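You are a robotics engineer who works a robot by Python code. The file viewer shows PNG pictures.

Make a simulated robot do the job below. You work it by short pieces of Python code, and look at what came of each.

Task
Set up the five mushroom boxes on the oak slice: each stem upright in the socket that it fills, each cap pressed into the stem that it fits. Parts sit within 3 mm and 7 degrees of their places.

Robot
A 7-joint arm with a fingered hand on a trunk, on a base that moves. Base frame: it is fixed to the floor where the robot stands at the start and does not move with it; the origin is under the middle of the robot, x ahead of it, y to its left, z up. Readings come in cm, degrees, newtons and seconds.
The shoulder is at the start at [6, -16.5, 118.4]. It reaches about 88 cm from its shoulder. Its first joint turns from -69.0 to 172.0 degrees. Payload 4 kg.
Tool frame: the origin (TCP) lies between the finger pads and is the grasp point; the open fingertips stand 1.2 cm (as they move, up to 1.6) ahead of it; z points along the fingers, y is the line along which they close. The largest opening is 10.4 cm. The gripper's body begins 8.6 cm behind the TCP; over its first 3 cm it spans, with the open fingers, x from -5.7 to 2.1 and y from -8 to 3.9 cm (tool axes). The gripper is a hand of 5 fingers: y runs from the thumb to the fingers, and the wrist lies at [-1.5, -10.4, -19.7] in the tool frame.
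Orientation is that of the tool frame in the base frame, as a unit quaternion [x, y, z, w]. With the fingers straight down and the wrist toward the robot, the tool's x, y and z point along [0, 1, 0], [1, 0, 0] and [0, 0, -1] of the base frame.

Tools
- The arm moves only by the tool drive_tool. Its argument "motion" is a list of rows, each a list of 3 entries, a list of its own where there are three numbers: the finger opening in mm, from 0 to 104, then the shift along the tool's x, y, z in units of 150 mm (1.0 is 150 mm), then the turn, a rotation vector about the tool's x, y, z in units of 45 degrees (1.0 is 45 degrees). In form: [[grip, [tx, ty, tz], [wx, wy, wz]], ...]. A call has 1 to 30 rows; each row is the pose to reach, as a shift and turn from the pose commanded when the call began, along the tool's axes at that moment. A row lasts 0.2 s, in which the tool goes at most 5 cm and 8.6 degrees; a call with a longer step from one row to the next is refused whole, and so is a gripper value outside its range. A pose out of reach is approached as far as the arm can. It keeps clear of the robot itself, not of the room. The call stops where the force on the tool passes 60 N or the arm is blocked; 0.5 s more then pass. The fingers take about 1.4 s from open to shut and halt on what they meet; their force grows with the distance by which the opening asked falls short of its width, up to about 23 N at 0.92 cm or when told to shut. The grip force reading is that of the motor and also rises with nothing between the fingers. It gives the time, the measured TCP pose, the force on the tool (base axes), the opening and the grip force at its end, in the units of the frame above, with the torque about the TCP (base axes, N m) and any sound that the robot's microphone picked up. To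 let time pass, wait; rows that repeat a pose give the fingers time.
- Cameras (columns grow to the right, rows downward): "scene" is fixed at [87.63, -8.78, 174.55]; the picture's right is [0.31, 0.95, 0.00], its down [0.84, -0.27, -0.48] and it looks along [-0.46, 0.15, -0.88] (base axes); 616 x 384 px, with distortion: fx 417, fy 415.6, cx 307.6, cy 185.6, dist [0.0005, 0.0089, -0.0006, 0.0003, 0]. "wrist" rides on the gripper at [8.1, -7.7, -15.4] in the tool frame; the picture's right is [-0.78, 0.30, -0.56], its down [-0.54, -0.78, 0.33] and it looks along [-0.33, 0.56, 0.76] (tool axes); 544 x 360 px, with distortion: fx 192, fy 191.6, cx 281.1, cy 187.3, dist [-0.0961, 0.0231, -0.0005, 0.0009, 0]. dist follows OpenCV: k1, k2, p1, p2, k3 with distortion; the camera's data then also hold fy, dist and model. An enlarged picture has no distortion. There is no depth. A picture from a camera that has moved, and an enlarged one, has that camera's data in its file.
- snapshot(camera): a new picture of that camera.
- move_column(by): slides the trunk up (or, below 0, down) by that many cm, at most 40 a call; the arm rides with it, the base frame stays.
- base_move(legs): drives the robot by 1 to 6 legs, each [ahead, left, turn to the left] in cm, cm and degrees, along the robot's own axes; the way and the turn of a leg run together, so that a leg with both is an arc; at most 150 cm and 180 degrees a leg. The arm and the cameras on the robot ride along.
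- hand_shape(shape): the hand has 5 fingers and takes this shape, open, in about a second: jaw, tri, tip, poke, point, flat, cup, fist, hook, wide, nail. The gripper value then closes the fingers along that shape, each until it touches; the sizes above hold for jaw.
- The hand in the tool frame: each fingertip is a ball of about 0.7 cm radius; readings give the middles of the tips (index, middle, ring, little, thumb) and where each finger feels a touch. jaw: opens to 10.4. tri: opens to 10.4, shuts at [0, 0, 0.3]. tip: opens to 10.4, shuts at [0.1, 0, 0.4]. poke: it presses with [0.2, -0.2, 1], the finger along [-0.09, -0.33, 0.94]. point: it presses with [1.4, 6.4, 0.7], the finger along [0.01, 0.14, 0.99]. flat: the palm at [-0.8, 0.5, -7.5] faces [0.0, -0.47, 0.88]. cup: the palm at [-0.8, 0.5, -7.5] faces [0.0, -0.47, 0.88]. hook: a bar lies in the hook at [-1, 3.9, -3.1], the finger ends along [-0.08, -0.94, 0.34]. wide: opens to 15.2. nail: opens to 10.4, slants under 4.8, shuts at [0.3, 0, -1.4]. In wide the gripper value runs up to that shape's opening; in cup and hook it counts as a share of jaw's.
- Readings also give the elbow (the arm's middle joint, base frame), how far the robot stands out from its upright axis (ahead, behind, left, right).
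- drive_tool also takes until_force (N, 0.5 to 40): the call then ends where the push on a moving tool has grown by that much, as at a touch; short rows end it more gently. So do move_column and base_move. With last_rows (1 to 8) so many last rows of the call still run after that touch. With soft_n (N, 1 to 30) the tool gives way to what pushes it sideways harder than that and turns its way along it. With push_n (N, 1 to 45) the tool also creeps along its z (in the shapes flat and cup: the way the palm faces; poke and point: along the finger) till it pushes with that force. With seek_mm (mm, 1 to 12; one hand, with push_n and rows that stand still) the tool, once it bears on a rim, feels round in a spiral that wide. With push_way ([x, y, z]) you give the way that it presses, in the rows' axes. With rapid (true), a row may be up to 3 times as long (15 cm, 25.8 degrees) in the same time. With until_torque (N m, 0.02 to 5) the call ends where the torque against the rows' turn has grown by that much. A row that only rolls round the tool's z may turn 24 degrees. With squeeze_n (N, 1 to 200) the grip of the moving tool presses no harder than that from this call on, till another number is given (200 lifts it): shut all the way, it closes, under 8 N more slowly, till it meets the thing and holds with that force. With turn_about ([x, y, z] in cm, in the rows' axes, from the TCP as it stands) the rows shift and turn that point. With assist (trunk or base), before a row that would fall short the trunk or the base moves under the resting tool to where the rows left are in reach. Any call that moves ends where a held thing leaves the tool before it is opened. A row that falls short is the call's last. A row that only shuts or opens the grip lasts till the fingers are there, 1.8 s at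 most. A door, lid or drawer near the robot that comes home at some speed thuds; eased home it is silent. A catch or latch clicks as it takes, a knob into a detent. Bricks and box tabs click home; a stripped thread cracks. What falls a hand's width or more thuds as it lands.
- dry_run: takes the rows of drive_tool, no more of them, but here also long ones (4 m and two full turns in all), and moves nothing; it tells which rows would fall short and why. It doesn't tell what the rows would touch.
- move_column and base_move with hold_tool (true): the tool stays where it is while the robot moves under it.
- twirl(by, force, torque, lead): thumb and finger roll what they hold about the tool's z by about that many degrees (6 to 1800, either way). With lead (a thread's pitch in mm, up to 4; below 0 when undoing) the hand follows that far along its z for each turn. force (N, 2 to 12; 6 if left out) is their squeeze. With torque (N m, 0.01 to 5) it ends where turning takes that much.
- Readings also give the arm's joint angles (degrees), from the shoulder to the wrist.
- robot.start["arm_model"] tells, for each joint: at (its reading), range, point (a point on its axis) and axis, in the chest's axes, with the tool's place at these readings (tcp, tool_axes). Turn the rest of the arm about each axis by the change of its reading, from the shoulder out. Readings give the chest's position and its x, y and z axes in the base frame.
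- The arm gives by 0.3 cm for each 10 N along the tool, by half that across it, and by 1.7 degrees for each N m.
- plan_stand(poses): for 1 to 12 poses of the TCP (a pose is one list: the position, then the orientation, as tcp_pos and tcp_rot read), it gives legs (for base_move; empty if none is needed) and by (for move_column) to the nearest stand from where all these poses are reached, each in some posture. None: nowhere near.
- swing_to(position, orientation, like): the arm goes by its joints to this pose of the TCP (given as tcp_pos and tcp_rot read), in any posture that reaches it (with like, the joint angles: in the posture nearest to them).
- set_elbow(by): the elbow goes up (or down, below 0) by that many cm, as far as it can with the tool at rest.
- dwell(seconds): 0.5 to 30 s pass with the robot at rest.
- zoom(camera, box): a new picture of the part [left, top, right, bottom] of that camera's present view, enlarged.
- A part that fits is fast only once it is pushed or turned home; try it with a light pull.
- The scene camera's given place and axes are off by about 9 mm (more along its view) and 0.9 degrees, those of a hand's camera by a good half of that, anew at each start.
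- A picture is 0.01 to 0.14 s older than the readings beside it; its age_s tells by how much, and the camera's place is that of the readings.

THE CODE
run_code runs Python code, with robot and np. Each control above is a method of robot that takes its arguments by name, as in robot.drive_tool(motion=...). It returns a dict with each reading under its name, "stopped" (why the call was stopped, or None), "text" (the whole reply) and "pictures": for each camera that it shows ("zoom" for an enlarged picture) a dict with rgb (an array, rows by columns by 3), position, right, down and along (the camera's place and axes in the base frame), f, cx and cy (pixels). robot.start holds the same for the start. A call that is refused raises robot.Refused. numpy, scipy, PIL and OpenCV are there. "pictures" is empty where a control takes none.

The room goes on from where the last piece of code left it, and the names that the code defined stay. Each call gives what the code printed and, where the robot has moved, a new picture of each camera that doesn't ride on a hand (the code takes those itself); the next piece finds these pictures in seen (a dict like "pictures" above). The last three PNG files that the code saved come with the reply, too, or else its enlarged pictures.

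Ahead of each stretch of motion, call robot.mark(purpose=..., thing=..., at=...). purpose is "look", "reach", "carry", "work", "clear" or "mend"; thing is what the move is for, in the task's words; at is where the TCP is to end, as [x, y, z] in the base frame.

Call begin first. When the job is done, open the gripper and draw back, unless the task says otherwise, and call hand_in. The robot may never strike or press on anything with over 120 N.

Request:
begin()

```text
The code runs in /workdir/runs/start0.
time_s: 0.0
tcp_pos: [20.31, 23.65, 122.43]
tcp_rot: [0.708, 0.707, -0.001, 0.0]
ft_force: [-1.1, 0.1, -0.2]
moment: [0.0, -0.01, -0.01]
gripper_width: 10.36
grasp_force: 0.1
shape: jaw
fingertips: [[0.62, 5.79, 0.36], [-1.05, 5.88, 0.4], [-2.85, 5.82, 0.03], [-4.35, 5.68, -1.92], [0.03, -5.97, 0.19]]
joint angles: [141.5, -15.3, -69.7, 100.0, 107.0, -103.1, 119.8]
elbow: [25.52, -5.87, 144.2]
trunk travel left (down, up): [-67.9, 23.1]
robot x, y, heading: [0.01, 0.06, 0.0]
stands out: [33.8, 24.0, 27.2, 24.0]
chest position: [0.18, -0.07, 118.43]
chest axes: [[1.0, 0.0, -0.0012], [0.0, 1.0, -0.0002], [0.0012, 0.0002, 1.0]]
at 0 s; pictures: scene
```

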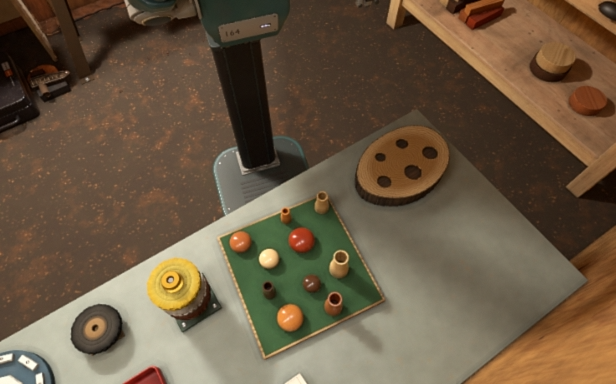

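```python
import json
from PIL import Image
print({k:v for k,v in robot.start.items() if k not in('pictures','text')})
print(robot.start['text'])
p=robot.start['pictures']
for k,v in p.items(): print(k,{a:b for a,b in v.items() if a!='rgb'})
z1=robot.zoom(camera='scene',box=[210,180,400,365])
z2=robot.zoom(camera='scene',box=[345,115,460,215])
w=robot.snapshot(camera='wrist')
print(z1['text']);print(w['text'])
Image.fromarray(z1['pictures']['zoom']['rgb']).save('z1.png')
Image.fromarray(z2['pictures']['zoom']['rgb']).save('z2.png')
Image.fromarray(w['pictures']['wrist']['rgb']).save('w.png')
for r in (z1,z2,w):
  for k,v in r['pictures'].items(): print(k,v['rgb'].shape,{a:b for a,b in v.items() if a!='rgb'})
```

```text
{'stopped': None, 'time_s': 0.0, 'tcp_pos': [20.31, 23.65, 122.43], 'tcp_rot': [0.708, 0.707, -0.001, 0.0], 'ft_force': [-1.1, 0.1, -0.2], 'moment': [0.0, -0.01, -0.01], 'gripper_width': 10.36, 'grasp_force': 0.1, 'shape': 'jaw', 'fingertips': [[0.62, 5.79, 0.36], [-1.05, 5.88, 0.4], [-2.85, 5.82, 0.03], [-4.35, 5.68, -1.92], [0.03, -5.97, 0.19]], 'joint angles': [141.5, -15.3, -69.7, 100.0, 107.0, -103.1, 119.8], 'elbow': [25.52, -5.87, 144.2], 'trunk travel left (down, up)': [-67.9, 23.1], 'robot x, y, heading': [0.01, 0.06, 0.0], 'stands out': [33.8, 24.0, 27.2, 24.0], 'chest position': [0.18, -0.07, 118.43], 'chest axes': [[1.0, 0.0, -0.0012], [0.0, 1.0, -0.0002], [0.0012, 0.0002, 1.0]], 'arm_model': {'at': [141.48, -15.3, -69.72, 100.0, 106.98, -103.1, 119.76], 'range': [[-66.0, 170.0], [-23.0, 147.0], [-147.0, 147.0], [2.0, 144.0], [-164.0, 164.0], [-115.0, 115.0], [-172.0, 172.0]], 'point': [[5.85, -9.52, 0.0], [5.85, -16.52, 0.0], [11.97, -13.83, 7.7], [25.4, -5.74, 25.72], [21.07, 3.75, 26.09], [9.69, 22.14, 23.71], [13.01, 22.15, 19.32]], 'axis':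 [[0.0, -1.0, -0.0002], [0.7831, 0.0001, -0.6219], [0.5998, 0.2638, 0.7554], [-0.6777, -0.3344, 0.6549], [-0.523, 0.8452, -0.1097], [0.6922, 0.4963, 0.5239], [0.6028, 0.0014, -0.7979]], 'slides': [False, False, False, False, False, False, False], 'tcp': [20.16, 23.67, 4.0], 'tool_axes': [[-0.0008, 1.0, 0.0011], [1.0, 0.0008, 0.0013], [0.0013, 0.0011, -1.0]]}}
time_s: 0.0
tcp_pos: [20.31, 23.65, 122.43]
tcp_rot: [0.708, 0.707, -0.001, 0.0]
ft_force: [-1.1, 0.1, -0.2]
moment: [0.0, -0.01, -0.01]
gripper_width: 10.36
grasp_force: 0.1
shape: jaw
fingertips: [[0.62, 5.79, 0.36], [-1.05, 5.88, 0.4], [-2.85, 5.82, 0.03], [-4.35, 5.68, -1.92], [0.03, -5.97, 0.19]]
joint angles: [141.5, -15.3, -69.7, 100.0, 107.0, -103.1, 119.8]
elbow: [25.52, -5.87, 144.2]
trunk travel left (down, up): [-67.9, 23.1]
robot x, y, heading: [0.01, 0.06, 0.0]
stands out: [33.8, 24.0, 27.2, 24.0]
chest position: [0.18, -0.07, 118.43]
chest axes: [[1.0, 0.0, -0.0012], [0.0, 1.0, -0.0002], [0.0012, 0.0002, 1.0]]
scene {'position': array([ 87.63,  -8.78, 174.55]), 'right': array([0.3066, 0.9518, 0.    ]), 'down': array([ 0.8351, -0.269 , -0.4799]), 'along': array([-0.4568,  0.1472, -0.8773]), 'f': 417.0, 'cx': 307.6, 'cy': 185.6, 'fy': 415.6, 'dist': array([ 0.0005,  0.0089, -0.0006,  0.0003,  0.    ]), 'model': 'radial', 'age_s': 0.023}
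wrist {'position': array([ 12.7 ,  31.91, 137.93]), 'right': array([ 0.2967, -0.7766,  0.5557]), 'down': array([-0.7768, -0.5348, -0.3325]), 'along': array([ 0.5554, -0.333 , -0.762 ]), 'f': 192.0, 'cx': 281.1, 'cy': 187.3, 'fy': 191.6, 'dist': array([-0.0961,  0.0231, -0.0005,  0.0009,  0.    ]), 'model': 'radial', 'age_s': 0.02}
2.07 times; it has an f, cx and cy of its own
taken
zoom (385, 616, 3) {'position': array([ 87.63,  -8.78, 174.55]), 'right': array([0.3066, 0.9518, 0.    ]), 'down': array([ 0.8351, -0.269 , -0.4799]), 'along': array([-0.4568,  0.1472, -0.8773]), 'f': 864.9, 'cx': 313.4, 'cy': 11.5, 'age_s': 0.023}
zoom (385, 616, 3) {'position': array([ 87.63,  -8.78, 174.55]), 'right': array([0.3066, 0.9518, 0.    ]), 'down': array([ 0.8351, -0.269 , -0.4799]), 'along': array([-0.4568,  0.1472, -0.8773]), 'f': 1600.7, 'cx': -56.1, 'cy': 271.6, 'age_s': 0.023}
wrist (360, 544, 3) {'position': array([ 12.7 ,  31.91, 137.93]), 'right': array([ 0.2967, -0.7766,  0.5557]), 'down': array([-0.7768, -0.5348, -0.3325]), 'along': array([ 0.5554, -0.333 , -0.762 ]), 'f': 192.0, 'cx': 281.1, 'cy': 187.3, 'fy': 191.6, 'dist': array([-0.0961,  0.0231, -0.0005,  0.0009,  0.    ]), 'model': 'radial', 'age_s': 0.02}
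at 0 s; pictures: z1.png, z2.png, w.png
```

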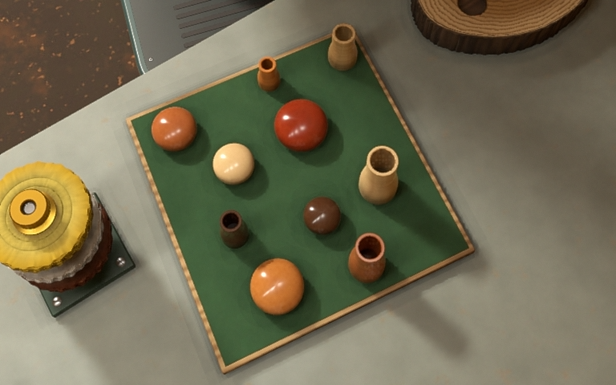

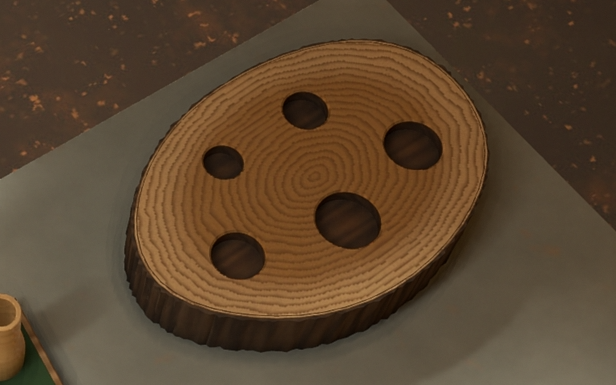

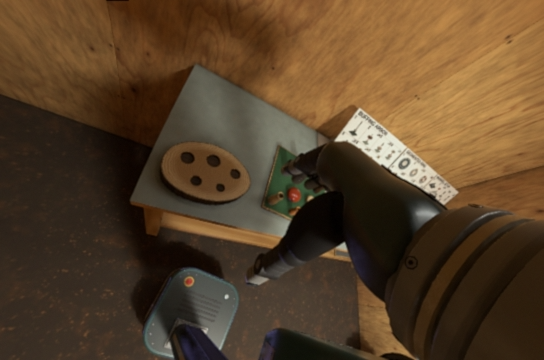

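```python
def zz(cam,box,name=None):
    r=robot.zoom(camera=cam,box=box); p=r['pictures']['zoom']
    if name: Image.fromarray(p['rgb']).save(name)
    return p
def mosaic(ps,name,cols=2):
    ims=[p['rgb'] if isinstance(p,dict) else p for p in ps]
    h=max(i.shape[0] for i in ims);w=max(i.shape[1] for i in ims)
    rows=(len(ims)+cols-1)//cols
    M=np.zeros((h*rows,w*cols,3),np.uint8)
    for k,i in enumerate(ims):
        M[(k//cols)*h:(k//cols)*h+i.shape[0],(k%cols)*w:(k%cols)*w+i.shape[1]]=i
    Image.fromarray(M).save(name)
S={}
S['a']=zz('scene',[255,186,357,250])
S['b']=zz('scene',[220,218,322,282])
S['c']=zz('scene',[275,244,377,308])
S['d']=zz('scene',[250,272,352,336])
mosaic([S[k] for k in 'abcd'],'m1.png')
W0a=zz('wrist',[150,125,260,215],'w1.png')
W0b=zz('wrist',[250,135,360,225],'w2.png')
for k,v in list(S.items())+[('W0a',W0a),('W0b',W0b)]: print(k,v['rgb'].shape,v['f'],v['cx'],v['cy'])
```

```text
a (385, 616, 3) 2501.1 317.7 -2.6
b (385, 616, 3) 2497.8 527.2 -194.8
c (385, 616, 3) 2497.8 197.8 -351.1
d (385, 616, 3) 2497.8 347.7 -519.3
W0a (358, 544, 3) 724.6 573.1 248.5
W0b (358, 544, 3) 747.4 176.1 208.5
at 0 s; pictures: m1.png, w1.png, w2.png
```

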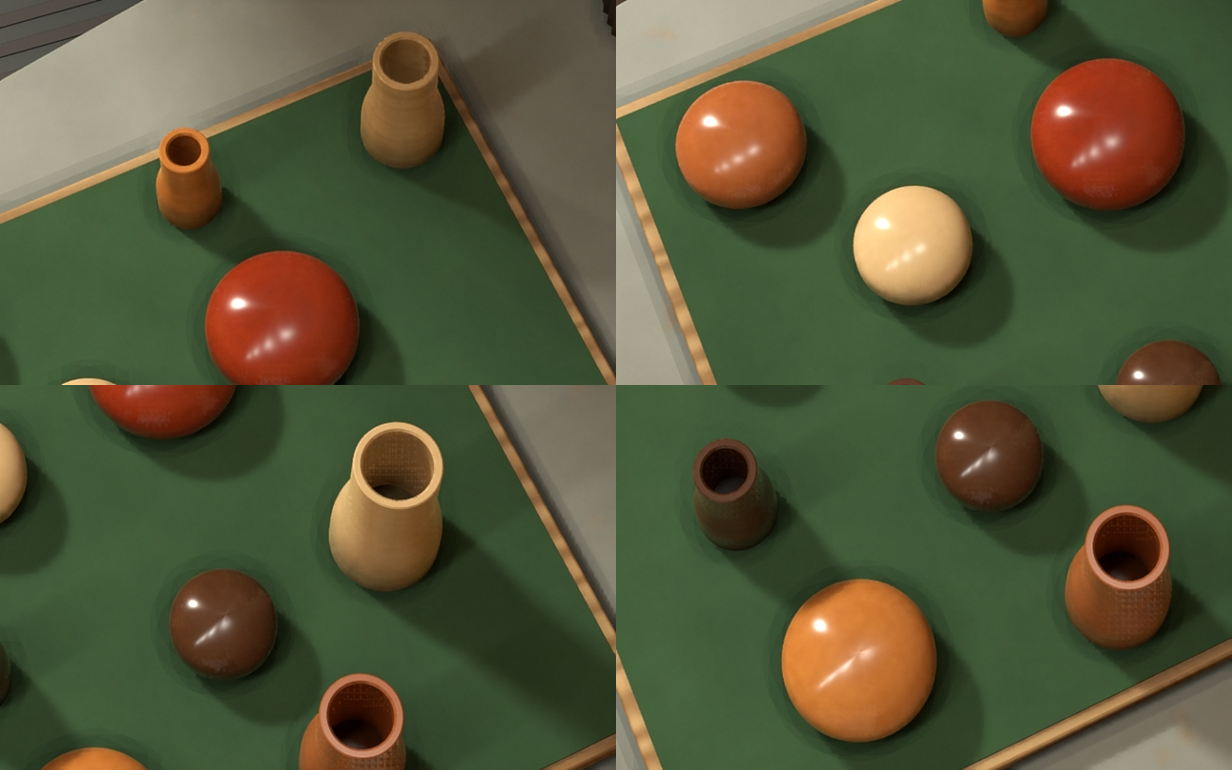

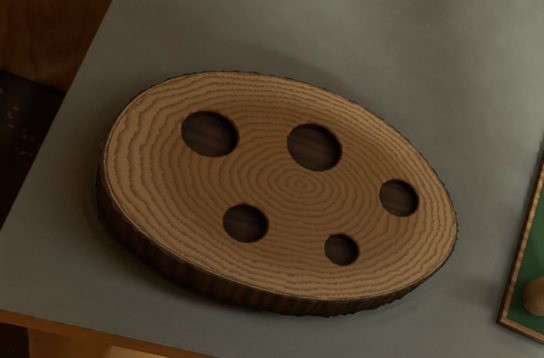

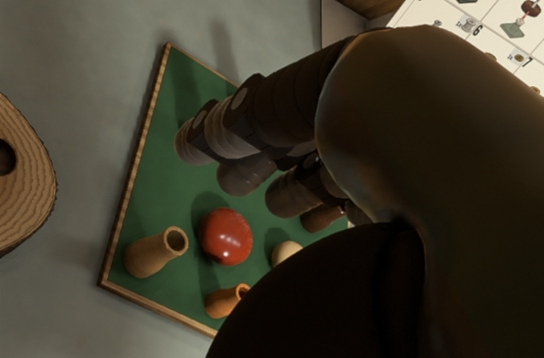

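```python
import cv2
from scipy.spatial.transform import Rotation as Rot
from scipy.optimize import least_squares
def ray(p,u,v):
    if 'dist' in p:
        K=np.array([[p['f'],0,p['cx']],[0,p['fy'],p['cy']],[0,0,1]])
        x,y=cv2.undistortPoints(np.array([[[u,v]]],float),K,np.array(p['dist']))[0,0]
    else: x,y=(u-p['cx'])/p['f'],(v-p['cy'])/p['f']
    d=x*np.array(p['right'])+y*np.array(p['down'])+np.array(p['along'])
    return np.array(p['position'],float),d/np.linalg.norm(d)
def onz(p,u,v,z):
    o,d=ray(p,u,v);return o+d*(z-o[2])/d[2]
def proj(p,X):
    X=np.atleast_2d(X)-p['position']
    x=X@p['right']/(X@p['along']);y=X@p['down']/(X@p['along'])
    if 'dist' in p:
        k1,k2,p1,p2,k3=p['dist'];r2=x*x+y*y;s=1+k1*r2+k2*r2*r2
        x,y=x*s+2*p1*x*y+p2*(r2+2*x*x),y*s+p1*(r2+2*y*y)+2*p2*x*y
    return np.c_[x*p['f']+p['cx'],y*p.get('fy',p['f'])+p['cy']]
def tri(*obs):
    A=np.zeros((3,3));b=np.zeros(3);rs=[ray(*o) for o in obs]
    for o,d in rs:
        M=np.eye(3)-np.outer(d,d);A+=M;b+=M@o
    X=np.linalg.solve(A,b)
    return X,[round(np.linalg.norm(np.cross(X-o,d)),2) for o,d in rs]
Z1=z1['pictures']['zoom'];Z2=z2['pictures']['zoom']
np.set_printoptions(precision=2,suppress=True,linewidth=160)
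for a,b in [((223,162),(341,249)),((305,110),(245,223)),((237,256),(398,198)),((413,145),(209,134)),((348,220),(314,147))]:
    print(tri((Z2,*a),(W0a,*b)))
print('tray corners')
print(tri((Z1,352,31),(W0b,98,284)))
print(tri((Z1,474,251),(W0b,167,42)))
print('stem top',tri((S['a'],406,61),(W0b,176,241)))
print('red',tri((S['b'],492,134),(W0b,226,237)))
Ws=robot.start['pictures']['wrist'];Sc=robot.start['pictures']['scene']
print('table corners',tri((Sc,415,110),(Ws,131,203)),tri((Sc,587,281),(Ws,196,66)))
```

```text
(array([38.66, 26.84, 84.56]), [np.float64(0.3), np.float64(0.3)])
(array([36.46, 33.69, 84.58]), [np.float64(0.24), np.float64(0.24)])
(array([45.51, 25.  , 84.41]), [np.float64(0.32), np.float64(0.32)])
(array([41.21, 39.41, 84.5 ]), [np.float64(0.17), np.float64(0.17)])
(array([45.22, 32.85, 84.48]), [np.float64(0.23), np.float64(0.23)])
tray corners
(array([42.71, 10.97, 80.22]), [np.float64(0.29), np.float64(0.29)])
(array([72.12, 14.75, 80.76]), [np.float64(0.4), np.float64(0.4)])
stem top (array([46.32,  8.52, 87.64]), [np.float64(0.36), np.float64(0.36)])
red (array([53.49,  1.16, 82.57]), [np.float64(0.37), np.float64(0.37)])
table corners (array([23.95, 44.25, 79.56]), [np.float64(0.0), np.float64(0.0)]) (array([81.75, 60.77, 79.02]), [np.float64(0.21), np.float64(0.21)])
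at 0 s; pictures: none, as the robot has not moved
```

```python
from scipy import ndimage as ndi
def circfit(P):
    A=np.c_[2*P[:,:2],np.ones(len(P))];b=(P[:,:2]**2).sum(1)
    s=np.linalg.lstsq(A,b,rcond=None)[0];c=s[:2];r=np.sqrt(s[2]+c@c)
    f=least_squares(lambda q:np.linalg.norm(P[:,:2]-q[:2],axis=1)-q[2],[*c,r],loss='soft_l1',f_scale=0.02)
    return f.x,np.median(abs(f.fun))
def edgecirc(p,c,z,r0,r1,sign=1,ch=None,n=72,it=2,ret=False):
    # radial search on plane z about c; sign=+1: gets brighter outward
    g=p['rgb'].astype(float)
    g=g@(np.array(ch) if ch is not None else np.array([.5,.4,.1]))
    g=ndi.gaussian_filter(g,0.8)
    c=np.array(c[:2],float)
    for _ in range(it):
        P=[]
        rr=np.linspace(r0,r1,120)
        for a in np.linspace(0,2*np.pi,n,endpoint=False):
            X=np.c_[c[0]+rr*np.cos(a),c[1]+rr*np.sin(a),np.full(len(rr),z)]
            uv=proj(p,X)
            v=ndi.map_coordinates(g,[uv[:,1],uv[:,0]],order=3,mode='nearest')
            d=np.gradient(v)*sign
            k=np.argmax(d);P.append(X[k])
        P=np.array(P);q,e=circfit(P);c=q[:2]
    return (q,e,P) if ret else (q,e)
socks0={'s1':(223,162),'s2':(305,110),'s3':(237,256),'s4':(413,145),'s5':(348,220)}
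for k,uv in socks0.items():
    c=onz(Z2,*uv,84.5)
    q,e=edgecirc(Z2,c,84.5,0.8,2.7)
    q2,e2=edgecirc(W0a,c,84.5,0.8,2.9)
    print(k,q,'D',round(2*q[2],2),round(e,3),'| wrist',q2,'D',round(2*q2[2],2),round(e2,3))
# stems: pixel measures
st={'A':(S['a'],(184,150),49,(189,196),66),'B':(S['d'],(109,82),62,(119,122),83),'C':(S['a'],(406,61),67,(402,125),84),'D':(S['d'],(511,161),85,(503,211),105),'E':(S['c'],(397,79),90,(385,150),113)}
for k,(p,t,wt,b,wb) in st.items():
    Bp=onz(p,*b,82.0)
    zs=np.linspace(82,92,101);dd=[np.linalg.norm((onz(p,*t,z)-Bp)[:2]) for z in zs];zt=zs[np.argmin(dd)]
    T=onz(p,*t,zt)
    dep=lambda X:(X-p['position'])@p['along']
    print(k,Bp,T,'top D',round(wt*dep(T)/p['f'],2),'belly',round(wb*dep(Bp)/p['f'],2))
cp={'orange':(S['b'],(125,145),130),'cream':(S['b'],(296,245),119),'red':(S['b'],(492,134),154),'brown':(S['d'],(373,71),108),'big':(S['d'],(243,276),155)}
for k,(p,t,w) in cp.items():
    T=onz(p,*t,82.3);print(k,T,round(w*((T-p['position'])@p['along'])/p['f'],2))
```

```text
s1 [38.53 26.56  1.36] D 2.71 0.012 | wrist [38.82 27.08  1.34] D 2.67 0.013
s2 [36.37 33.47  1.55] D 3.1 0.004 | wrist [36.63 33.89  1.54] D 3.08 0.019
s3 [45.42 24.7   1.75] D 3.5 0.009 | wrist [45.69 25.26  1.74] D 3.47 0.014
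s4 [41.19 39.18  1.95] D 3.9 0.004 | wrist [41.36 39.56  1.94] D 3.87 0.011
s5 [45.16 32.58  2.16] D 4.31 0.003 | wrist [45.35 33.05  2.14] D 4.27 0.013
A [46.56 -1.01 82.  ] [46.57 -1.01 86.4 ] top D 1.9 belly 2.67
B [62.61 -9.61 82.  ] [62.61 -9.53 87.4 ] top D 2.18 belly 3.07
C [46.18  8.21 82.  ] [46.16  8.21 87.7 ] top D 2.62 belly 3.45
D [70.02  2.84 82.  ] [69.95  2.72 89.4 ] top D 2.87 belly 3.82
E [62.32  6.86 82.  ] [62.24  6.77 90.1 ] top D 3.17 belly 4.3
orange [ 49.21 -12.95  82.3 ] 5.09
cream [55.2  -7.65 82.3 ] 4.57
red [53.18  0.87 82.3 ] 6.05
brown [63.76 -0.1  82.3 ] 4.03
big [69.38 -6.84 82.3 ] 5.56
at 0 s; pictures: none, as the robot has not moved
```

```python
robot.mark(purpose='reach',thing='smallest stem',at=[46.6,-1.0,85.3])
r=robot.hand_shape(shape='tri');print(r['text'])
last=r
R0=np.array([[0,1,0],[1,0,0],[0,0,-1]],float)
def Ryaw(a): return Rot.from_euler('z',a,degrees=True).as_matrix()@R0
def pose(r=None):
    r=r or last
    return np.array(r['tcp_pos'],float),Rot.from_quat(r['tcp_rot']).as_matrix()
def row(g,P,R,P0,Rb):
    return [float(g),list(map(float,Rb.T@(np.array(P)-P0)/15)),list(map(float,np.degrees(Rot.from_matrix(Rb.T@R).as_rotvec())/45))]
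P0,Rb=pose()
for nm,P,y in [('A',(46.6,-1,85.3),0),('A',(46.6,-1,85.3),30),('A',(46.6,-1,85.3),-30),('D',(70,2.8,88),0),('D',(70,2.8,88),30),('D',(70,2.8,88),-30),('big',(69.4,-6.8,82),0),('big',(69.4,-6.8,82),30),('s4',(41.2,39.3,92),0),('s4',(41.2,39.3,92),30),('s4',(41.2,39.3,92),60),('s1',(38.6,26.7,89),0),('s1',(38.6,26.7,89),45)]:
    d=robot.dry_run(motion=[row(50,P,Ryaw(y),P0,Rb)]);print(nm,y,d['text'])
w=robot.snapshot(camera='wrist');Wt=w['pictures']['wrist']
zz('wrist',[200,120,400,320],'w1.png')
```

```text
time_s: 0.9
tcp_pos: [20.3, 23.6, 122.41]
tcp_rot: [0.708, 0.707, -0.001, 0.0]
ft_force: [-0.5, 0.4, -0.2]
moment: [0.0, 0.0, 0.0]
gripper_width: 10.22
grasp_force: 0.0
shape: tri
fingertips: [[0.73, 5.86, 0.34], [-0.98, 5.87, 0.39], [-2.42, -0.8, -4.99], [-3.61, -0.91, -5.59], [0.03, -5.97, 0.19]]
joint angles: [141.4, -15.2, -69.7, 100.1, 107.0, -103.1, 119.8]
elbow: [25.52, -5.87, 144.2]
trunk travel left (down, up): [-67.9, 23.1]
robot x, y, heading: [0.01, 0.06, 0.0]
stands out: [33.8, 24.0, 27.2, 24.0]
chest position: [0.17, -0.07, 118.43]
chest axes: [[1.0, 0.0, -0.0012], [0.0, 1.0, -0.0002], [0.0012, 0.0002, 1.0]]
A 0 every row is in reach
fingertips at the last pose, as now bent (base frame): [[52.5, 0.1, 85.0], [52.6, -1.6, 84.9], [45.9, -3.3, 90.3], [45.7, -4.4, 90.8], [40.8, -0.8, 85.1]]
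A 30 every row is in reach
fingertips at the last pose, as now bent (base frame): [[51.4, 2.8, 85.0], [52.3, 1.4, 84.9], [47.3, -3.3, 90.3], [47.7, -4.4, 90.8], [41.6, -3.7, 85.1]]
A -30 every row is in reach
fingertips at the last pose, as now bent (base frame): [[52.2, -3.0, 85.0], [51.4, -4.5, 84.9], [44.8, -2.5, 90.3], [44.1, -3.4, 90.8], [41.6, 2.2, 85.1]]
D 0 every row is in reach
fingertips at the last pose, as now bent (base frame): [[75.9, 3.9, 87.7], [76.0, 2.2, 87.6], [69.3, 0.6, 93.0], [69.1, -0.5, 93.5], [64.2, 3.1, 87.8]]
D 30 every row is in reach
fingertips at the last pose, as now bent (base frame): [[74.7, 6.7, 87.7], [75.7, 5.3, 87.6], [70.7, 0.5, 93.0], [71.1, -0.5, 93.5], [65.0, 0.1, 87.8]]
D -30 every row is in reach
fingertips at the last pose, as now bent (base frame): [[75.6, 0.9, 87.7], [74.8, -0.6, 87.6], [68.2, 1.3, 93.0], [67.5, 0.4, 93.5], [65.0, 6.0, 87.8]]
big 0 every row is in reach
fingertips at the last pose, as now bent (base frame): [[75.4, -5.7, 81.7], [75.5, -7.4, 81.6], [68.8, -9.0, 87.0], [68.6, -10.1, 87.5], [63.7, -6.5, 81.8]]
big 30 every row is in reach
fingertips at the last pose, as now bent (base frame): [[74.2, -2.9, 81.7], [75.1, -4.3, 81.6], [70.1, -9.1, 87.0], [70.5, -10.1, 87.5], [64.5, -9.5, 81.8]]
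s4 0 would fall short: row 1 (row 1: joint 2 at its end (1 is at the shoulder); short by 25.6 cm and 0.0 degrees; no clear posture reaches the last pose from here; it does with the base 0.0 cm ahead and 10.0 to the left; it does with the tool turned by [21.0, 21.0, 0.0] degrees about the base axes; with assist the robot looks for a place from which the rows are in reach)
fingertips at the last pose, as now bent (base frame): [[47.0, 40.3, 91.8], [47.1, 38.6, 91.7], [40.4, 37.0, 97.1], [40.2, 35.9, 97.6], [35.3, 39.5, 91.9]]
s4 30 would fall short: row 1 (row 1: joint 2 at its end (1 is at the shoulder); short by 13.3 cm and 11.0 degrees; no clear posture reaches the last pose from here; it does with the base 7.1 cm ahead and 7.1 to the left; it does with the tool turned by [13.0, 8.0, 0.0] degrees about the base axes; with assist the robot looks for a place from which the rows are in reach)
fingertips at the last pose, as now bent (base frame): [[45.9, 43.1, 91.8], [46.8, 41.7, 91.7], [41.8, 36.9, 97.1], [42.2, 35.9, 97.6], [36.1, 36.5, 91.8]]
s4 60 every row is in reach
fingertips at the last pose, as now bent (base frame): [[43.4, 44.9, 91.8], [45.0, 44.2, 91.7], [43.0, 37.6, 97.1], [43.9, 36.8, 97.6], [38.3, 34.4, 91.8]]
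s1 0 every row is in reach
fingertips at the last pose, as now bent (base frame): [[44.5, 27.7, 88.7], [44.6, 26.0, 88.6], [37.9, 24.4, 94.0], [37.7, 23.3, 94.5], [32.8, 26.9, 88.8]]
s1 45 every row is in reach
fingertips at the last pose, as now bent (base frame): [[42.2, 31.6, 88.7], [43.5, 30.5, 88.6], [39.9, 24.6, 94.0], [40.5, 23.6, 94.5], [34.5, 22.7, 88.8]]
at 1 s; pictures: scene, w1.png
```

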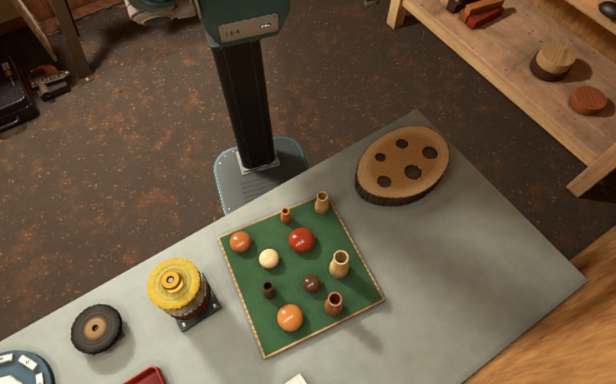

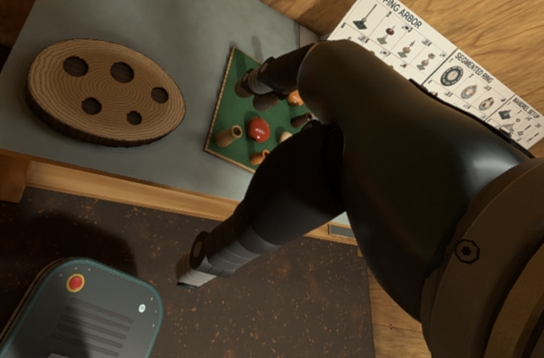

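```python
pts={'A':(46.6,-1,85.3),'B':(62.6,-9.6,86),'C':(46.2,8.2,86.5),'D':(70,2.8,88),'E':(62.3,6.8,89),'corange':(49.2,-13,82),'cbig':(69.4,-6.8,82),'cbrown':(63.8,0,82),
's1':(38.6,26.7,89),'s2':(36.4,33.6,90),'s3':(45.5,24.9,90),'s4':(41.2,39.3,92),'s5':(45.2,32.7,93),'s4h':(41.2,39.3,103),'s2h':(36.4,33.6,103),'s5h':(45.2,32.7,105)}
for nm,P in pts.items():
    out=[]
    for y in (30,45,60,75,90):
        d=robot.dry_run(motion=[row(50,P,Ryaw(y),P0,Rb)]);t=d['text'].split('\n')[0]
        out.append(f"{y}:"+('ok' if t.startswith('every') else t[25:85]))
    print(nm,out)
```

```text
A ['30:ok', '45:ok', '60:ok', '75:ok', '90:ok']
B ['30:ok', '45:ok', '60:ok', '75:ok', '90:ok']
C ['30:ok', '45:ok', '60:ok', '75:ok', '90:ok']
D ['30:ok', '45:ok', '60:ok', '75:ok', '90:row 1: the arm is stretched; short by 1.0 cm and 1.0 degrees']
E ['30:ok', '45:ok', '60:ok', '75:ok', '90:ok']
corange ['30:ok', '45:ok', '60:ok', '75:ok', '90:ok']
cbig ['30:ok', '45:ok', '60:ok', '75:ok', '90:row 1: the arm is stretched; short by 1.0 cm and 1.0 degrees']
cbrown ['30:ok', '45:ok', '60:ok', '75:ok', '90:ok']
s1 ['30:ok', '45:ok', '60:ok', '75:ok', '90:ok']
s2 ['30:ok', '45:ok', '60:ok', '75:ok', '90:ok']
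s3 ['30:ok', '45:ok', '60:ok', '75:ok', '90:ok']
s4 ['30:row 1: joint 2 at its end (1 is at the shoulder); short by 1', '45:ok', '60:ok', '75:ok', '90:ok']
s5 ['30:ok', '45:ok', '60:ok', '75:ok', '90:ok']
s4h ['30:row 1: joint 2 at its end (1 is at the shoulder); short by 7', '45:ok', '60:ok', '75:ok', '90:ok']
s2h ['30:ok', '45:ok', '60:ok', '75:ok', '90:ok']
s5h ['30:ok', '45:ok', '60:ok', '75:ok', '90:ok']
at 1 s; pictures: scene
```

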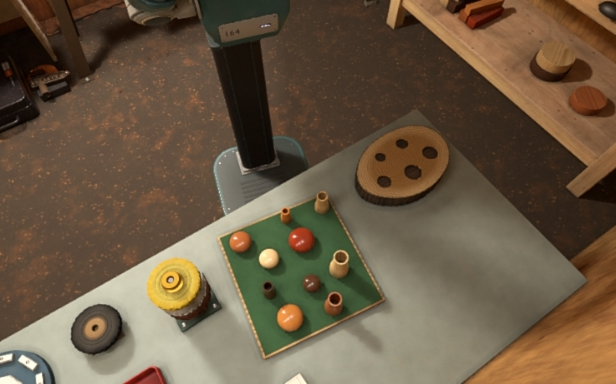

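```python
from scipy.interpolate import CubicSpline, PchipInterpolator
from scipy.spatial.transform import Slerp
LOG=[]
grip_now=102.0
def brief(r):
    print('t',r['time_s'],'tcp',r['tcp_pos'],'rot',r['tcp_rot'],'F',r['ft_force'],'M',r['moment'],'w',r['gripper_width'],'gf',r['grasp_force'],'stopped',r['stopped'])
def path_rows(wps,R1,g1,vmax=4.0,wmax=7.0,blend=3.0,gspan=(0,1),rspan=(0,1),nmin=2):
    P0,Rb=pose()
    pts=[P0]+[np.array(w,float) for w in wps]
    # round the corners
    dense=[pts[0]]
    for i in range(1,len(pts)-1):
        a,b,c=pts[i-1],pts[i],pts[i+1]
        d1=min(blend,np.linalg.norm(b-a)*(0.9 if i==1 else .5));d2=min(blend,np.linalg.norm(c-b)*(0.9 if i==len(pts)-2 else .5))
        p=b+(a-b)/np.linalg.norm(a-b)*d1;q=b+(c-b)/np.linalg.norm(c-b)*d2
        for t in np.linspace(0,1,12): dense.append((1-t)**2*p+2*t*(1-t)*b+t*t*q)
    dense.append(pts[-1]);dense=np.array(dense)
    s=np.r_[0,np.cumsum(np.linalg.norm(np.diff(dense,axis=0),axis=1)+1e-9)];L=s[-1]
    ang=np.degrees(Rot.from_matrix(Rb.T@R1).magnitude())
    sl=Slerp([0,1],Rot.from_matrix([Rb,R1]))
    for n in range(nmin,31):
        t=np.arange(0,n+1)/n
        v=np.minimum(1,np.minimum((t[1:]-.5/n)/.25,(1-t[1:]+.5/n)/.3));u=np.r_[0,np.cumsum(v)]/v.sum()
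        ur=np.clip((u-rspan[0])/(rspan[1]-rspan[0]),0,1)
        if np.diff(u).max()*L<=vmax and np.diff(ur).max()*ang<=wmax: break
    ug=np.clip((u-gspan[0])/(gspan[1]-gspan[0]),0,1)
    rows=[]
    for k in range(1,n+1):
        P=np.array([np.interp(u[k]*L,s,dense[:,j]) for j in range(3)])
        rows.append(row(grip_now+(g1-grip_now)*ug[k],P,sl(ur[k]).as_matrix(),P0,Rb))
    return rows
def go(wps,R1=None,g=None,kw={},check=True,hold=0,**k):
    global last,grip_now
    if R1 is None: R1=pose()[1]
    if g is None: g=grip_now
    rows=path_rows(wps,R1,g,**k)
    rows+= [rows[-1]]*hold
    if check:
        d=robot.dry_run(motion=rows)
        if not d['text'].startswith('every'):
            print('DRY',d['text']);raise RuntimeError('reach')
    last=robot.drive_tool(motion=rows,**kw);grip_now=g
    LOG.append(last);brief(last);return last
PICS={}
def snap(name):
    r=robot.snapshot(camera='wrist');p=r['pictures']['wrist'];p['tcp']=pose();p['read']=last;PICS[name]=p;return p
def zoomat(cam,X,half,name=None,base=None):
    b=base or (Sc if cam=='scene' else robot.snapshot(camera='wrist')['pictures']['wrist'])
    u,v=proj(b,np.array(X,float))[0];H,W=b['rgb'].shape[:2]
    hw=half;hh=half*H/W
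    u=np.clip(u,hw,W-hw);v=np.clip(v,hh,H-hh)
    p=zz(cam,[int(u-hw),int(v-hh),int(u+hw),int(v+hh)],name);p['tcp']=pose();p['cam']=cam;return p
for p in (W0a,W0b): p['tcp']=pose(robot.start);p['cam']='wrist'
RA=Ryaw(45)
go([(44,1.5,101),(46.6,-1,93)],RA,46,blend=8)
p=snap('hA');Image.fromarray(p['rgb']).resize((1088,720),Image.LANCZOS).save('w.png')
print(last['text'])
```

```text
t 5.4 tcp [46.65, -0.84, 93.02] rot [0.381, 0.925, 0.003, 0.0] F [0.7, 0.2, 0.1] M [0.04, 0.0, 0.0] w 4.64 gf 0.1 stopped None
time_s: 5.4
tcp_pos: [46.65, -0.84, 93.02]
tcp_rot: [0.381, 0.925, 0.003, 0.0]
ft_force: [0.7, 0.2, 0.1]
moment: [0.04, 0.0, 0.0]
gripper_width: 4.64
grasp_force: 0.1
shape: tri
fingertips: [[0.86, 2.99, 0.37], [-0.84, 2.95, 0.37], [-2.46, -0.77, -5.49], [-3.55, -0.85, -6.24], [-0.05, -3.15, 0.28]]
joint angles: [110.0, 39.5, -124.2, 122.4, 59.0, -36.3, 54.7]
elbow: [31.94, -36.94, 126.62]
joints allow a turn about the tool's z of: [130.0, -10.0]
trunk travel left (down, up): [-67.9, 23.1]
robot x, y, heading: [0.01, 0.06, 0.0]
stands out: [52.7, 24.0, 24.0, 44.8]
chest position: [0.19, -0.23, 118.4]
chest axes: [[1.0, 0.0, -0.0025], [0.0, 1.0, 0.0022], [0.0025, -0.0022, 1.0]]
at 5 s; pictures: scene, w.png
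```

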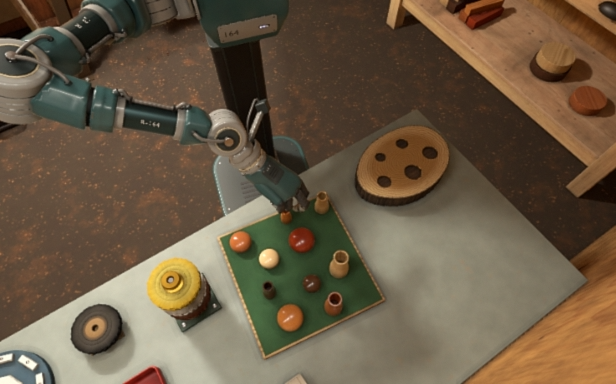

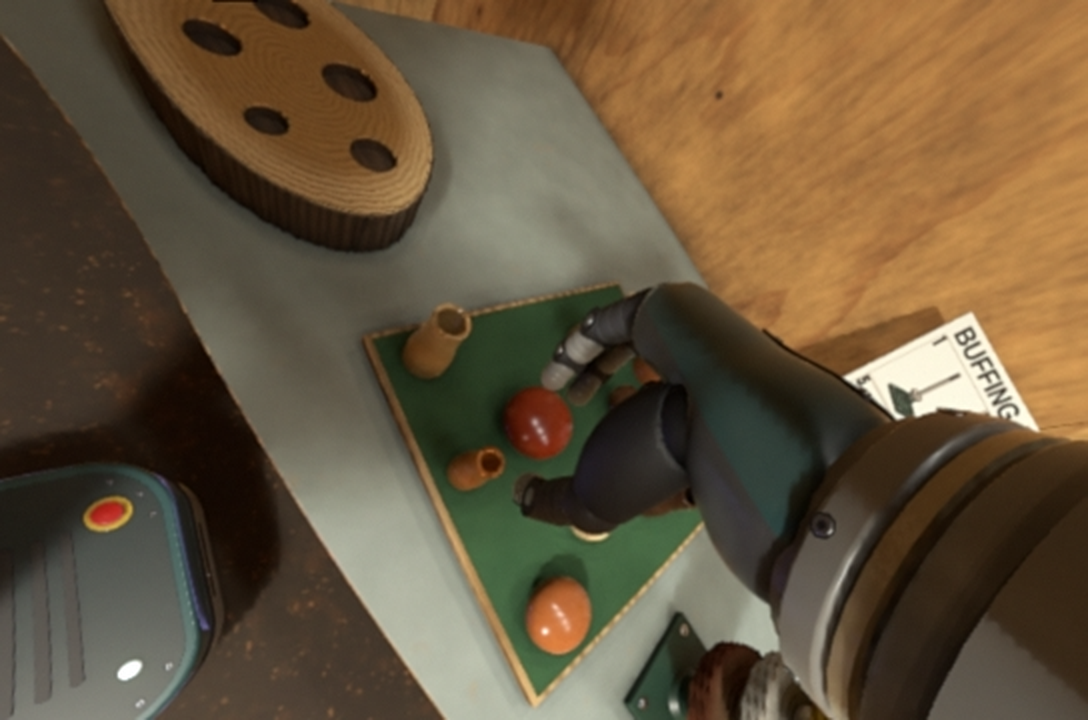

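```python
b=PICS['hA']
H1=zoomat('wrist',(46.6,-1,84),46,base=b)
H2=zoomat('wrist',(46.2,8.2,85),46,base=b)
H3=zoomat('wrist',(41,30,84.5),70,base=b)
H4=zoomat('wrist',(49.2,-13,82),60,base=b)
mosaic([H1,H2,H3,H4],'m1.png')
for h in (H1,H2,H3,H4): print(h['f'],h['cx'],h['cy'],h['position'],h['along'])
P,R=pose();print(P+R@np.array([8.1,-7.7,-15.4]), R.T@(b['position']-P), R.T@b['along'])
P,R=pose(robot.start);print(R.T@(Ws['position']-P),R.T@Ws['along'])
SH=zoomat('scene',(46.6,-1,93),52,'s.png')
```

```text
1072.3 487.4 -110.2 [ 35.43  -0.49 108.47] [ 0.63  0.16 -0.76]
1091.3 606.5 266.3 [ 35.43  -0.49 108.47] [ 0.63  0.16 -0.76]
630.7 732.9 678.5 [ 35.43  -0.49 108.47] [ 0.63  0.16 -0.76]
750.4 273.2 -338.2 [ 35.43  -0.49 108.47] [ 0.63  0.16 -0.76]
[ 35.44  -0.69 108.4 ] [  8.25  -7.57 -15.47] [-0.33  0.55  0.76]
[  8.23  -7.64 -15.5 ] [-0.33  0.56  0.76]
at 5 s; pictures: m1.png, s.png
```

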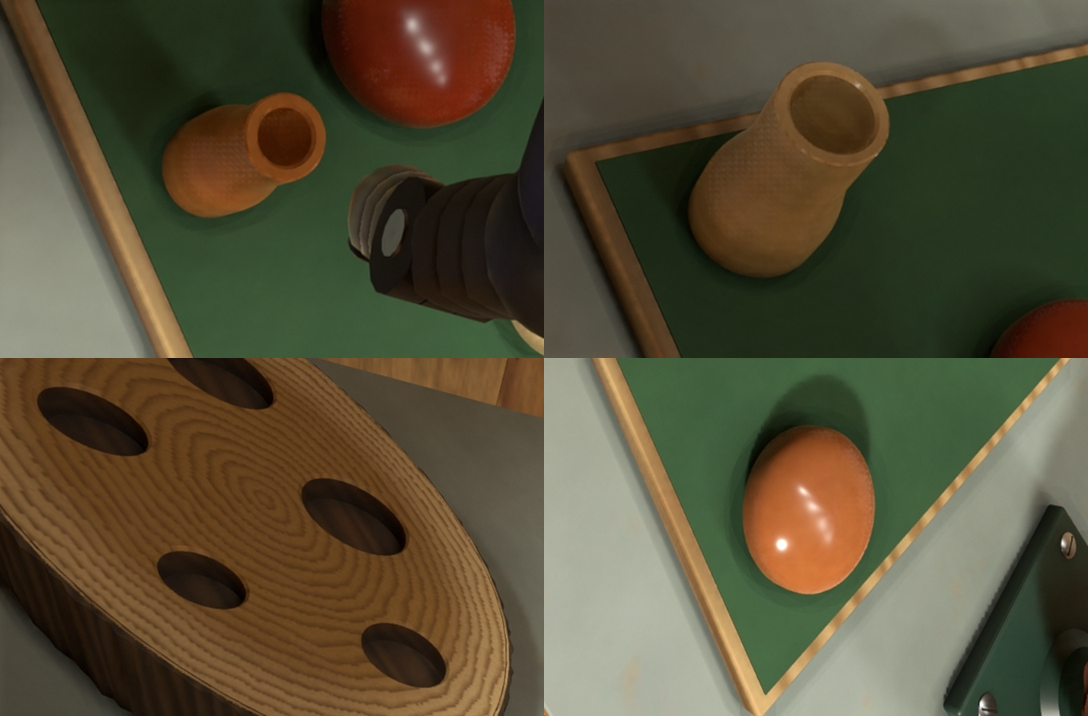

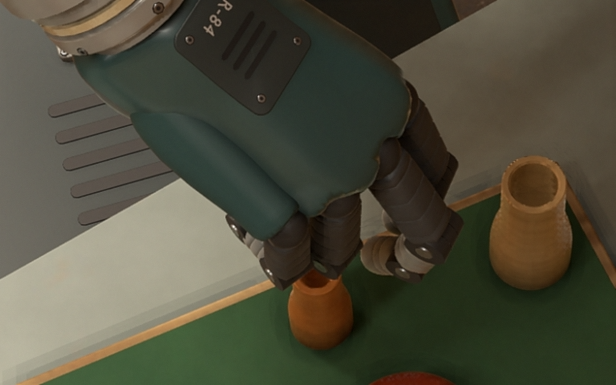

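```python
OBS=[] # (feature,pic,u,v,sigma px)
for p in list(S.values())+[Z1,Z2,SH]: p['cam']='scene'
for p in (W0a,W0b): p['view']='start'
for p in (H1,H2,H3,H4): p['view']='hA'
def mouth(p,uv,z,r0,r1,sign=1,ch=None):
    c=onz(p,*uv,z);q,e,P=edgecirc(p,c,z,r0,r1,sign,ch,it=3,ret=True)
    return q,e,P,proj(p,[q[0],q[1],z])[0]
DBG=[]
def addc(f,p,uv,z,r0,r1,sign=1,ch=None,sig=0.5):
    q,e,P,c=mouth(p,uv,z,r0,r1,sign,ch)
    OBS.append((f,p,c[0],c[1],sig));print(f,p['cam'],q,'D %.2f e %.3f'%(2*q[2],e),c)
    im=p['rgb'].copy();k=4
    U=proj(p,P);x0,y0=np.maximum(0,U.min(0).astype(int)-15);x1,y1=U.max(0).astype(int)+15
    im=cv2.resize(im[y0:y1,x0:x1],None,fx=k,fy=k,interpolation=cv2.INTER_CUBIC)
    for u in U: cv2.circle(im,(int((u[0]-x0+.5)*k),int((u[1]-y0+.5)*k)),2,(0,255,255),-1)
    s=240/max(im.shape[:2]);DBG.append(cv2.resize(im,None,fx=s,fy=s,interpolation=cv2.INTER_AREA))
    return q
RS={'s1':1.35,'s2':1.55,'s3':1.75,'s4':1.95,'s5':2.15}
w0={'s1':(341,249),'s2':(245,223),'s3':(398,198),'s4':(209,134),'s5':(314,147)}
h3={'s1':(202,221),'s2':(92,63),'s3':(403,296),'s5':(353,158)}
for k in RS:
    addc(k,Z2,socks0[k],84.5,RS[k]-.3,RS[k]+.3)
    addc(k,W0a,w0[k],84.5,RS[k]-.3,RS[k]+.3)
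    if k in h3: addc(k,H3,h3[k],84.5,RS[k]-.3,RS[k]+.3)
addc('A',S['a'],(184,150),86.4,.45,.8)
addc('A',H1,(286,137),86.4,.45,.8)
addc('C',S['a'],(406,61),87.7,.8,1.15)
addc('C',H2,(288,114),87.7,.8,1.15)
addc('C',W0b,(176,241),87.7,.8,1.15)
addc('B',S['d'],(109,82),87.4,.6,1.0)
addc('D',S['d'],(511,161),89.4,.9,1.3)
addc('E',S['c'],(397,79),90.1,1.1,1.45)
mosaic(DBG,'m1.png',cols=6);DBG=[]
```

```text
s1 scene [38.53 26.56  1.36] D 2.71 e 0.008 [222.84 162.14]
s1 wrist [38.81 27.08  1.34] D 2.68 e 0.010 [341.07 249.28]
s1 wrist [38.12 26.73  1.31] D 2.62 e 0.004 [202.45 221.81]
s2 scene [36.37 33.47  1.55] D 3.10 e 0.008 [304.88 110.13]
s2 wrist [36.63 33.89  1.54] D 3.08 e 0.016 [245.37 222.94]
s2 wrist [35.96 33.42  1.49] D 2.99 e 0.012 [94.25 63.47]
s3 scene [45.43 24.7   1.75] D 3.51 e 0.006 [237.37 255.55]
s3 wrist [45.69 25.26  1.74] D 3.47 e 0.014 [398.73 197.59]
s3 wrist [44.89 24.98  1.7 ] D 3.41 e 0.007 [404.63 296.87]
s4 scene [41.19 39.18  1.95] D 3.90 e 0.008 [412.62 145.23]
s4 wrist [41.36 39.56  1.93] D 3.87 e 0.014 [209.66 133.45]
s5 scene [45.16 32.58  2.16] D 4.31 e 0.008 [347.46 219.87]
s5 wrist [45.35 33.05  2.14] D 4.27 e 0.010 [314.2  146.79]
s5 wrist [44.57 32.65  2.08] D 4.17 e 0.008 [355.38 158.76]
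A scene [46.55 -1.06  0.68] D 1.37 e 0.013 [182.79 149.58]
A wrist [45.91 -0.2   0.66] D 1.32 e 0.021 [285.9  137.23]
C scene [46.15  8.16  0.98] D 1.95 e 0.012 [404.89  60.91]
C wrist [45.67  8.76  0.95] D 1.91 e 0.009 [289.52 114.22]
C wrist [46.49  8.93  0.95] D 1.90 e 0.008 [175.63 240.23]
B scene [62.7  -9.62  0.84] D 1.68 e 0.010 [107.32  85.32]
D scene [69.96  2.67  1.14] D 2.28 e 0.007 [509.8 161.8]
E scene [62.25  6.75  1.29] D 2.59 e 0.013 [396.59  79.21]
at 5 s; pictures: m1.png
```

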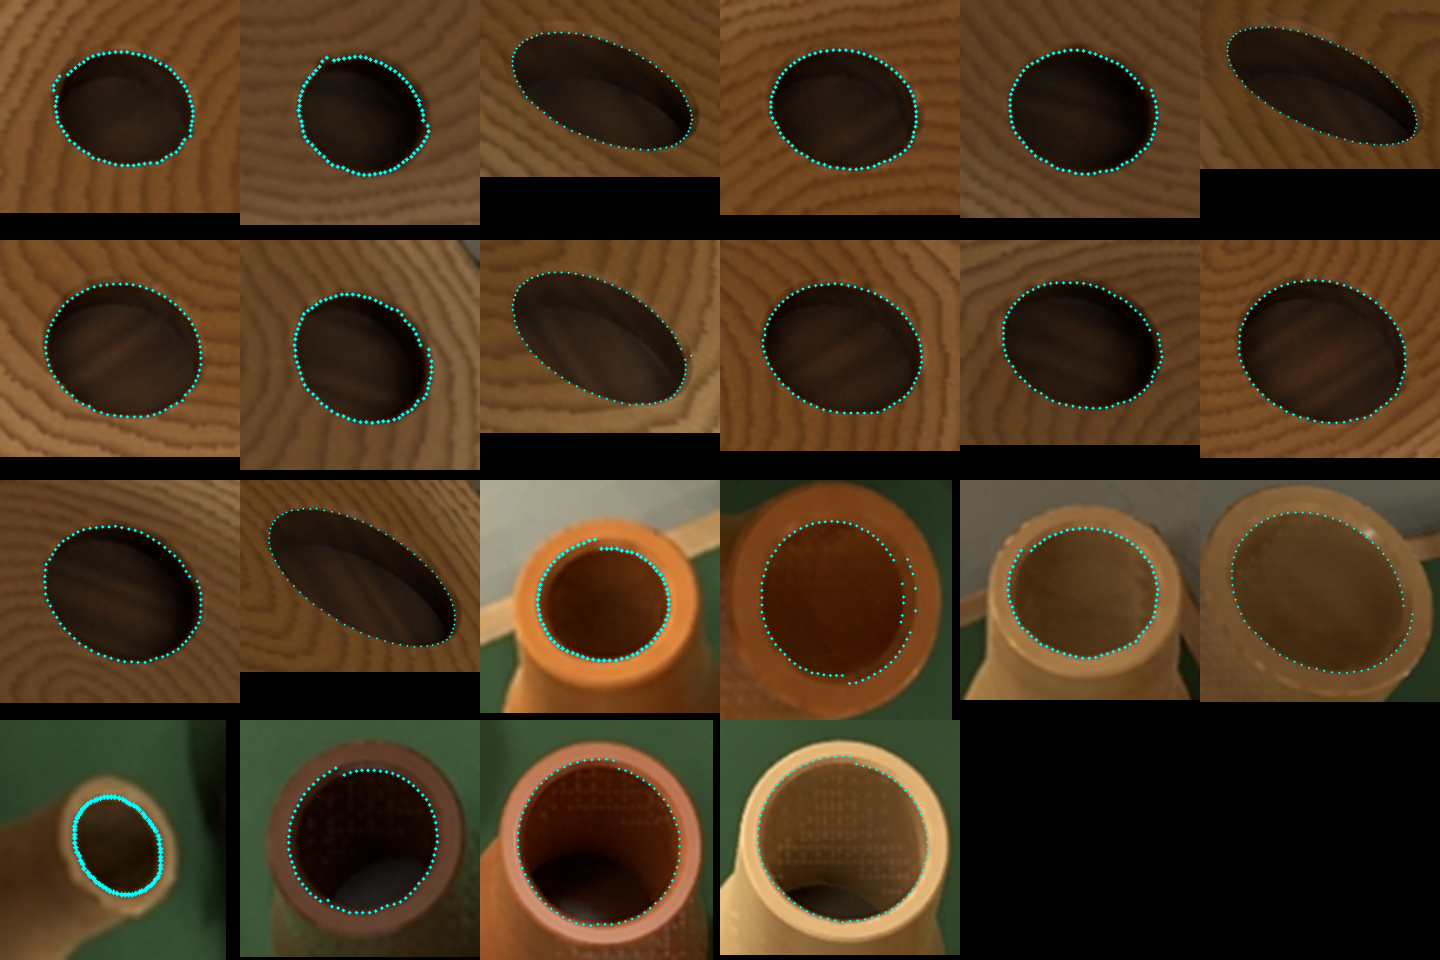

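```python
TC=np.array([8.24,-7.60,-15.48])
def corr(p,x,dv=None):
    q=dict(p);A=np.c_[p['right'],p['down'],p['along']]
    if p['cam']=='scene':
        A2=A@Rot.from_rotvec(np.radians(x[3:6])).as_matrix();pos=p['position']+A@x[0:3]
    else:
        A2=A@Rot.from_rotvec(np.radians(x[9:12])).as_matrix();pos=p['position']+A@x[6:9]
        if dv is not None:
            pos=pos+dv[:3];A2=Rot.from_rotvec(np.radians(dv[3:])).as_matrix()@A2
    q['position']=pos;q['right'],q['down'],q['along']=A2.T
    return q
FEAT={};XC=np.zeros(12);EXTRA=[]
def BA(verbose=True,sv=(0.05,0.08)):
    global XC,FEAT,DV,COV
    fs=sorted({o[0] for o in OBS});fs=[f for f in fs if len({(o[1]['cam'],o[1].get('view')) for o in OBS if o[0]==f})>1]
    vs=sorted({o[1]['view'] for o in OBS if o[1]['cam']=='wrist'})
    X0=[tri(*[(corr(o[1],XC),o[2],o[3]) for o in OBS if o[0]==f])[0] for f in fs]
    x0=np.r_[XC,np.zeros(6*len(vs)),np.ravel(X0)]
    ob=[o for o in OBS if o[0] in fs]
    def res(x):
        F=dict(zip(fs,x[12+6*len(vs):].reshape(-1,3)));dv=dict(zip(vs,x[12:12+6*len(vs)].reshape(-1,6)))
        r=[];cache={}
        for f,p,u,v,s in ob:
            if id(p) not in cache: cache[id(p)]=corr(p,x,dv.get(p.get('view')))
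            r+=list((proj(cache[id(p)],F[f])[0]-[u,v])/s)
        r+=list(x[:12]/np.array([.5,.5,.9,.55,.55,.55,.3,.3,.45,.33,.33,.33]))
        for v in vs: r+=list(dv[v]/np.array([sv[0]]*3+[sv[1]]*3))
        zs=np.array([F[k][2] for k in RS if k in F]);r+=list((zs-zs.mean())/0.01)
        for e in EXTRA: r+=list(e(x,F,dv))
        return np.array(r)
    f=least_squares(res,x0,loss='soft_l1',f_scale=2);x=f.x
    XC=x[:12];FEAT=dict(zip(fs,x[12+6*len(vs):].reshape(-1,3)));DV=dict(zip(vs,x[12:12+6*len(vs)].reshape(-1,6)))
    COV=np.linalg.inv(f.jac.T@f.jac);sd=np.sqrt(np.diag(COV))
    if verbose:
        print('cam',XC,'\nsd ',sd[:12],'cost',f.cost)
        for i,k in enumerate(fs): print(k,FEAT[k],'+-',sd[12+6*len(vs)+3*i:][:3])
        for v in vs: print(v,DV[v])
        print('res',np.round(f.fun[:2*len(ob)],1))
BA()
```

```text
cam [ 0.17 -0.    0.99  0.05 -0.03  0.03  0.31  0.43 -0.14 -0.33 -0.11  0.33] 
sd  [0.39 0.39 0.56 0.23 0.25 0.27 0.3  0.3  0.35 0.19 0.15 0.24] cost 3.8557926393953137
A [46.2  -0.81 85.87] +- [0.24 0.26 0.43]
C [45.92  8.33 87.41] +- [0.22 0.22 0.42]
s1 [38.35 26.62 84.23] +- [0.23 0.2  0.43]
s2 [36.21 33.47 84.23] +- [0.23 0.2  0.43]
s3 [45.21 24.76 84.24] +- [0.21 0.19 0.43]
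s4 [41.   39.15 84.23] +- [0.23 0.19 0.43]
s5 [44.95 32.57 84.23] +- [0.21 0.18 0.43]
hA [ 0.01 -0.    0.01  0.03 -0.02 -0.03]
start [-0.01  0.   -0.01  0.    0.04  0.01]
res [ 0.3 -0.3  0.1 -0.  -0.   0.2 -0.1  0.1  0.   0.1  0.1 -0.2  0.1 -0.  -0.3  0.1  0.   0.3 -0.   0.  -0.  -0.  -0.3  0.1 -0.   0.   0.1 -0.3  0.  -0.   0.
  0.   0.   0.  -0.   0.   0.1 -0. ]
at 5 s; pictures: none, as the robot has not moved
```

```python
def C(p): return corr(p,XC,DV.get(p.get('view')))
def sphere_outline(p,X,r,n=40):
    d=X-p['position'];D=np.linalg.norm(d);d/=D
    a=np.cross(d,[0.1,0.2,1]);a/=np.linalg.norm(a);b=np.cross(d,a)
    t=np.linspace(0,2*np.pi,n)[:,None]
    return proj(p,X-d*r*r/D+r*np.sqrt(1-r*r/D/D)*(a*np.cos(t)+b*np.sin(t)))
def draw(p,curves,k=2,gain=1.0,cols=None):
    im=np.clip(255*(p['rgb']/255.)**(1/gain),0,255).astype(np.uint8)
    im=cv2.resize(im,None,fx=k,fy=k,interpolation=cv2.INTER_CUBIC)
    for i,U in enumerate(curves):
        for u in U:
            if abs(u).max()<1e4: cv2.circle(im,(int(round((u[0]+.5)*k-.5)),int(round((u[1]+.5)*k-.5))),1,(cols[i] if cols else (0,255,255)),-1)
    return im
def tips(r=None):
    r=r or last;P,R=pose(r);return np.array([P+R@np.array(t) for t in r['fingertips']])
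HF=zoomat('wrist',pose()[0],50,base=PICS['hA']);HF['view']='hA'
T=tips()
a=draw(HF,[sphere_outline(C(HF),T[i],.7) for i in (0,1,4)],gain=1.6)
b_=draw(SH,[sphere_outline(C(SH),T[i],.7) for i in (0,1,2,3,4)],gain=1.6)
Image.fromarray(a).save('a.png');Image.fromarray(b_).save('b.png')
```

```text
at 5 s; pictures: a.png, b.png
```

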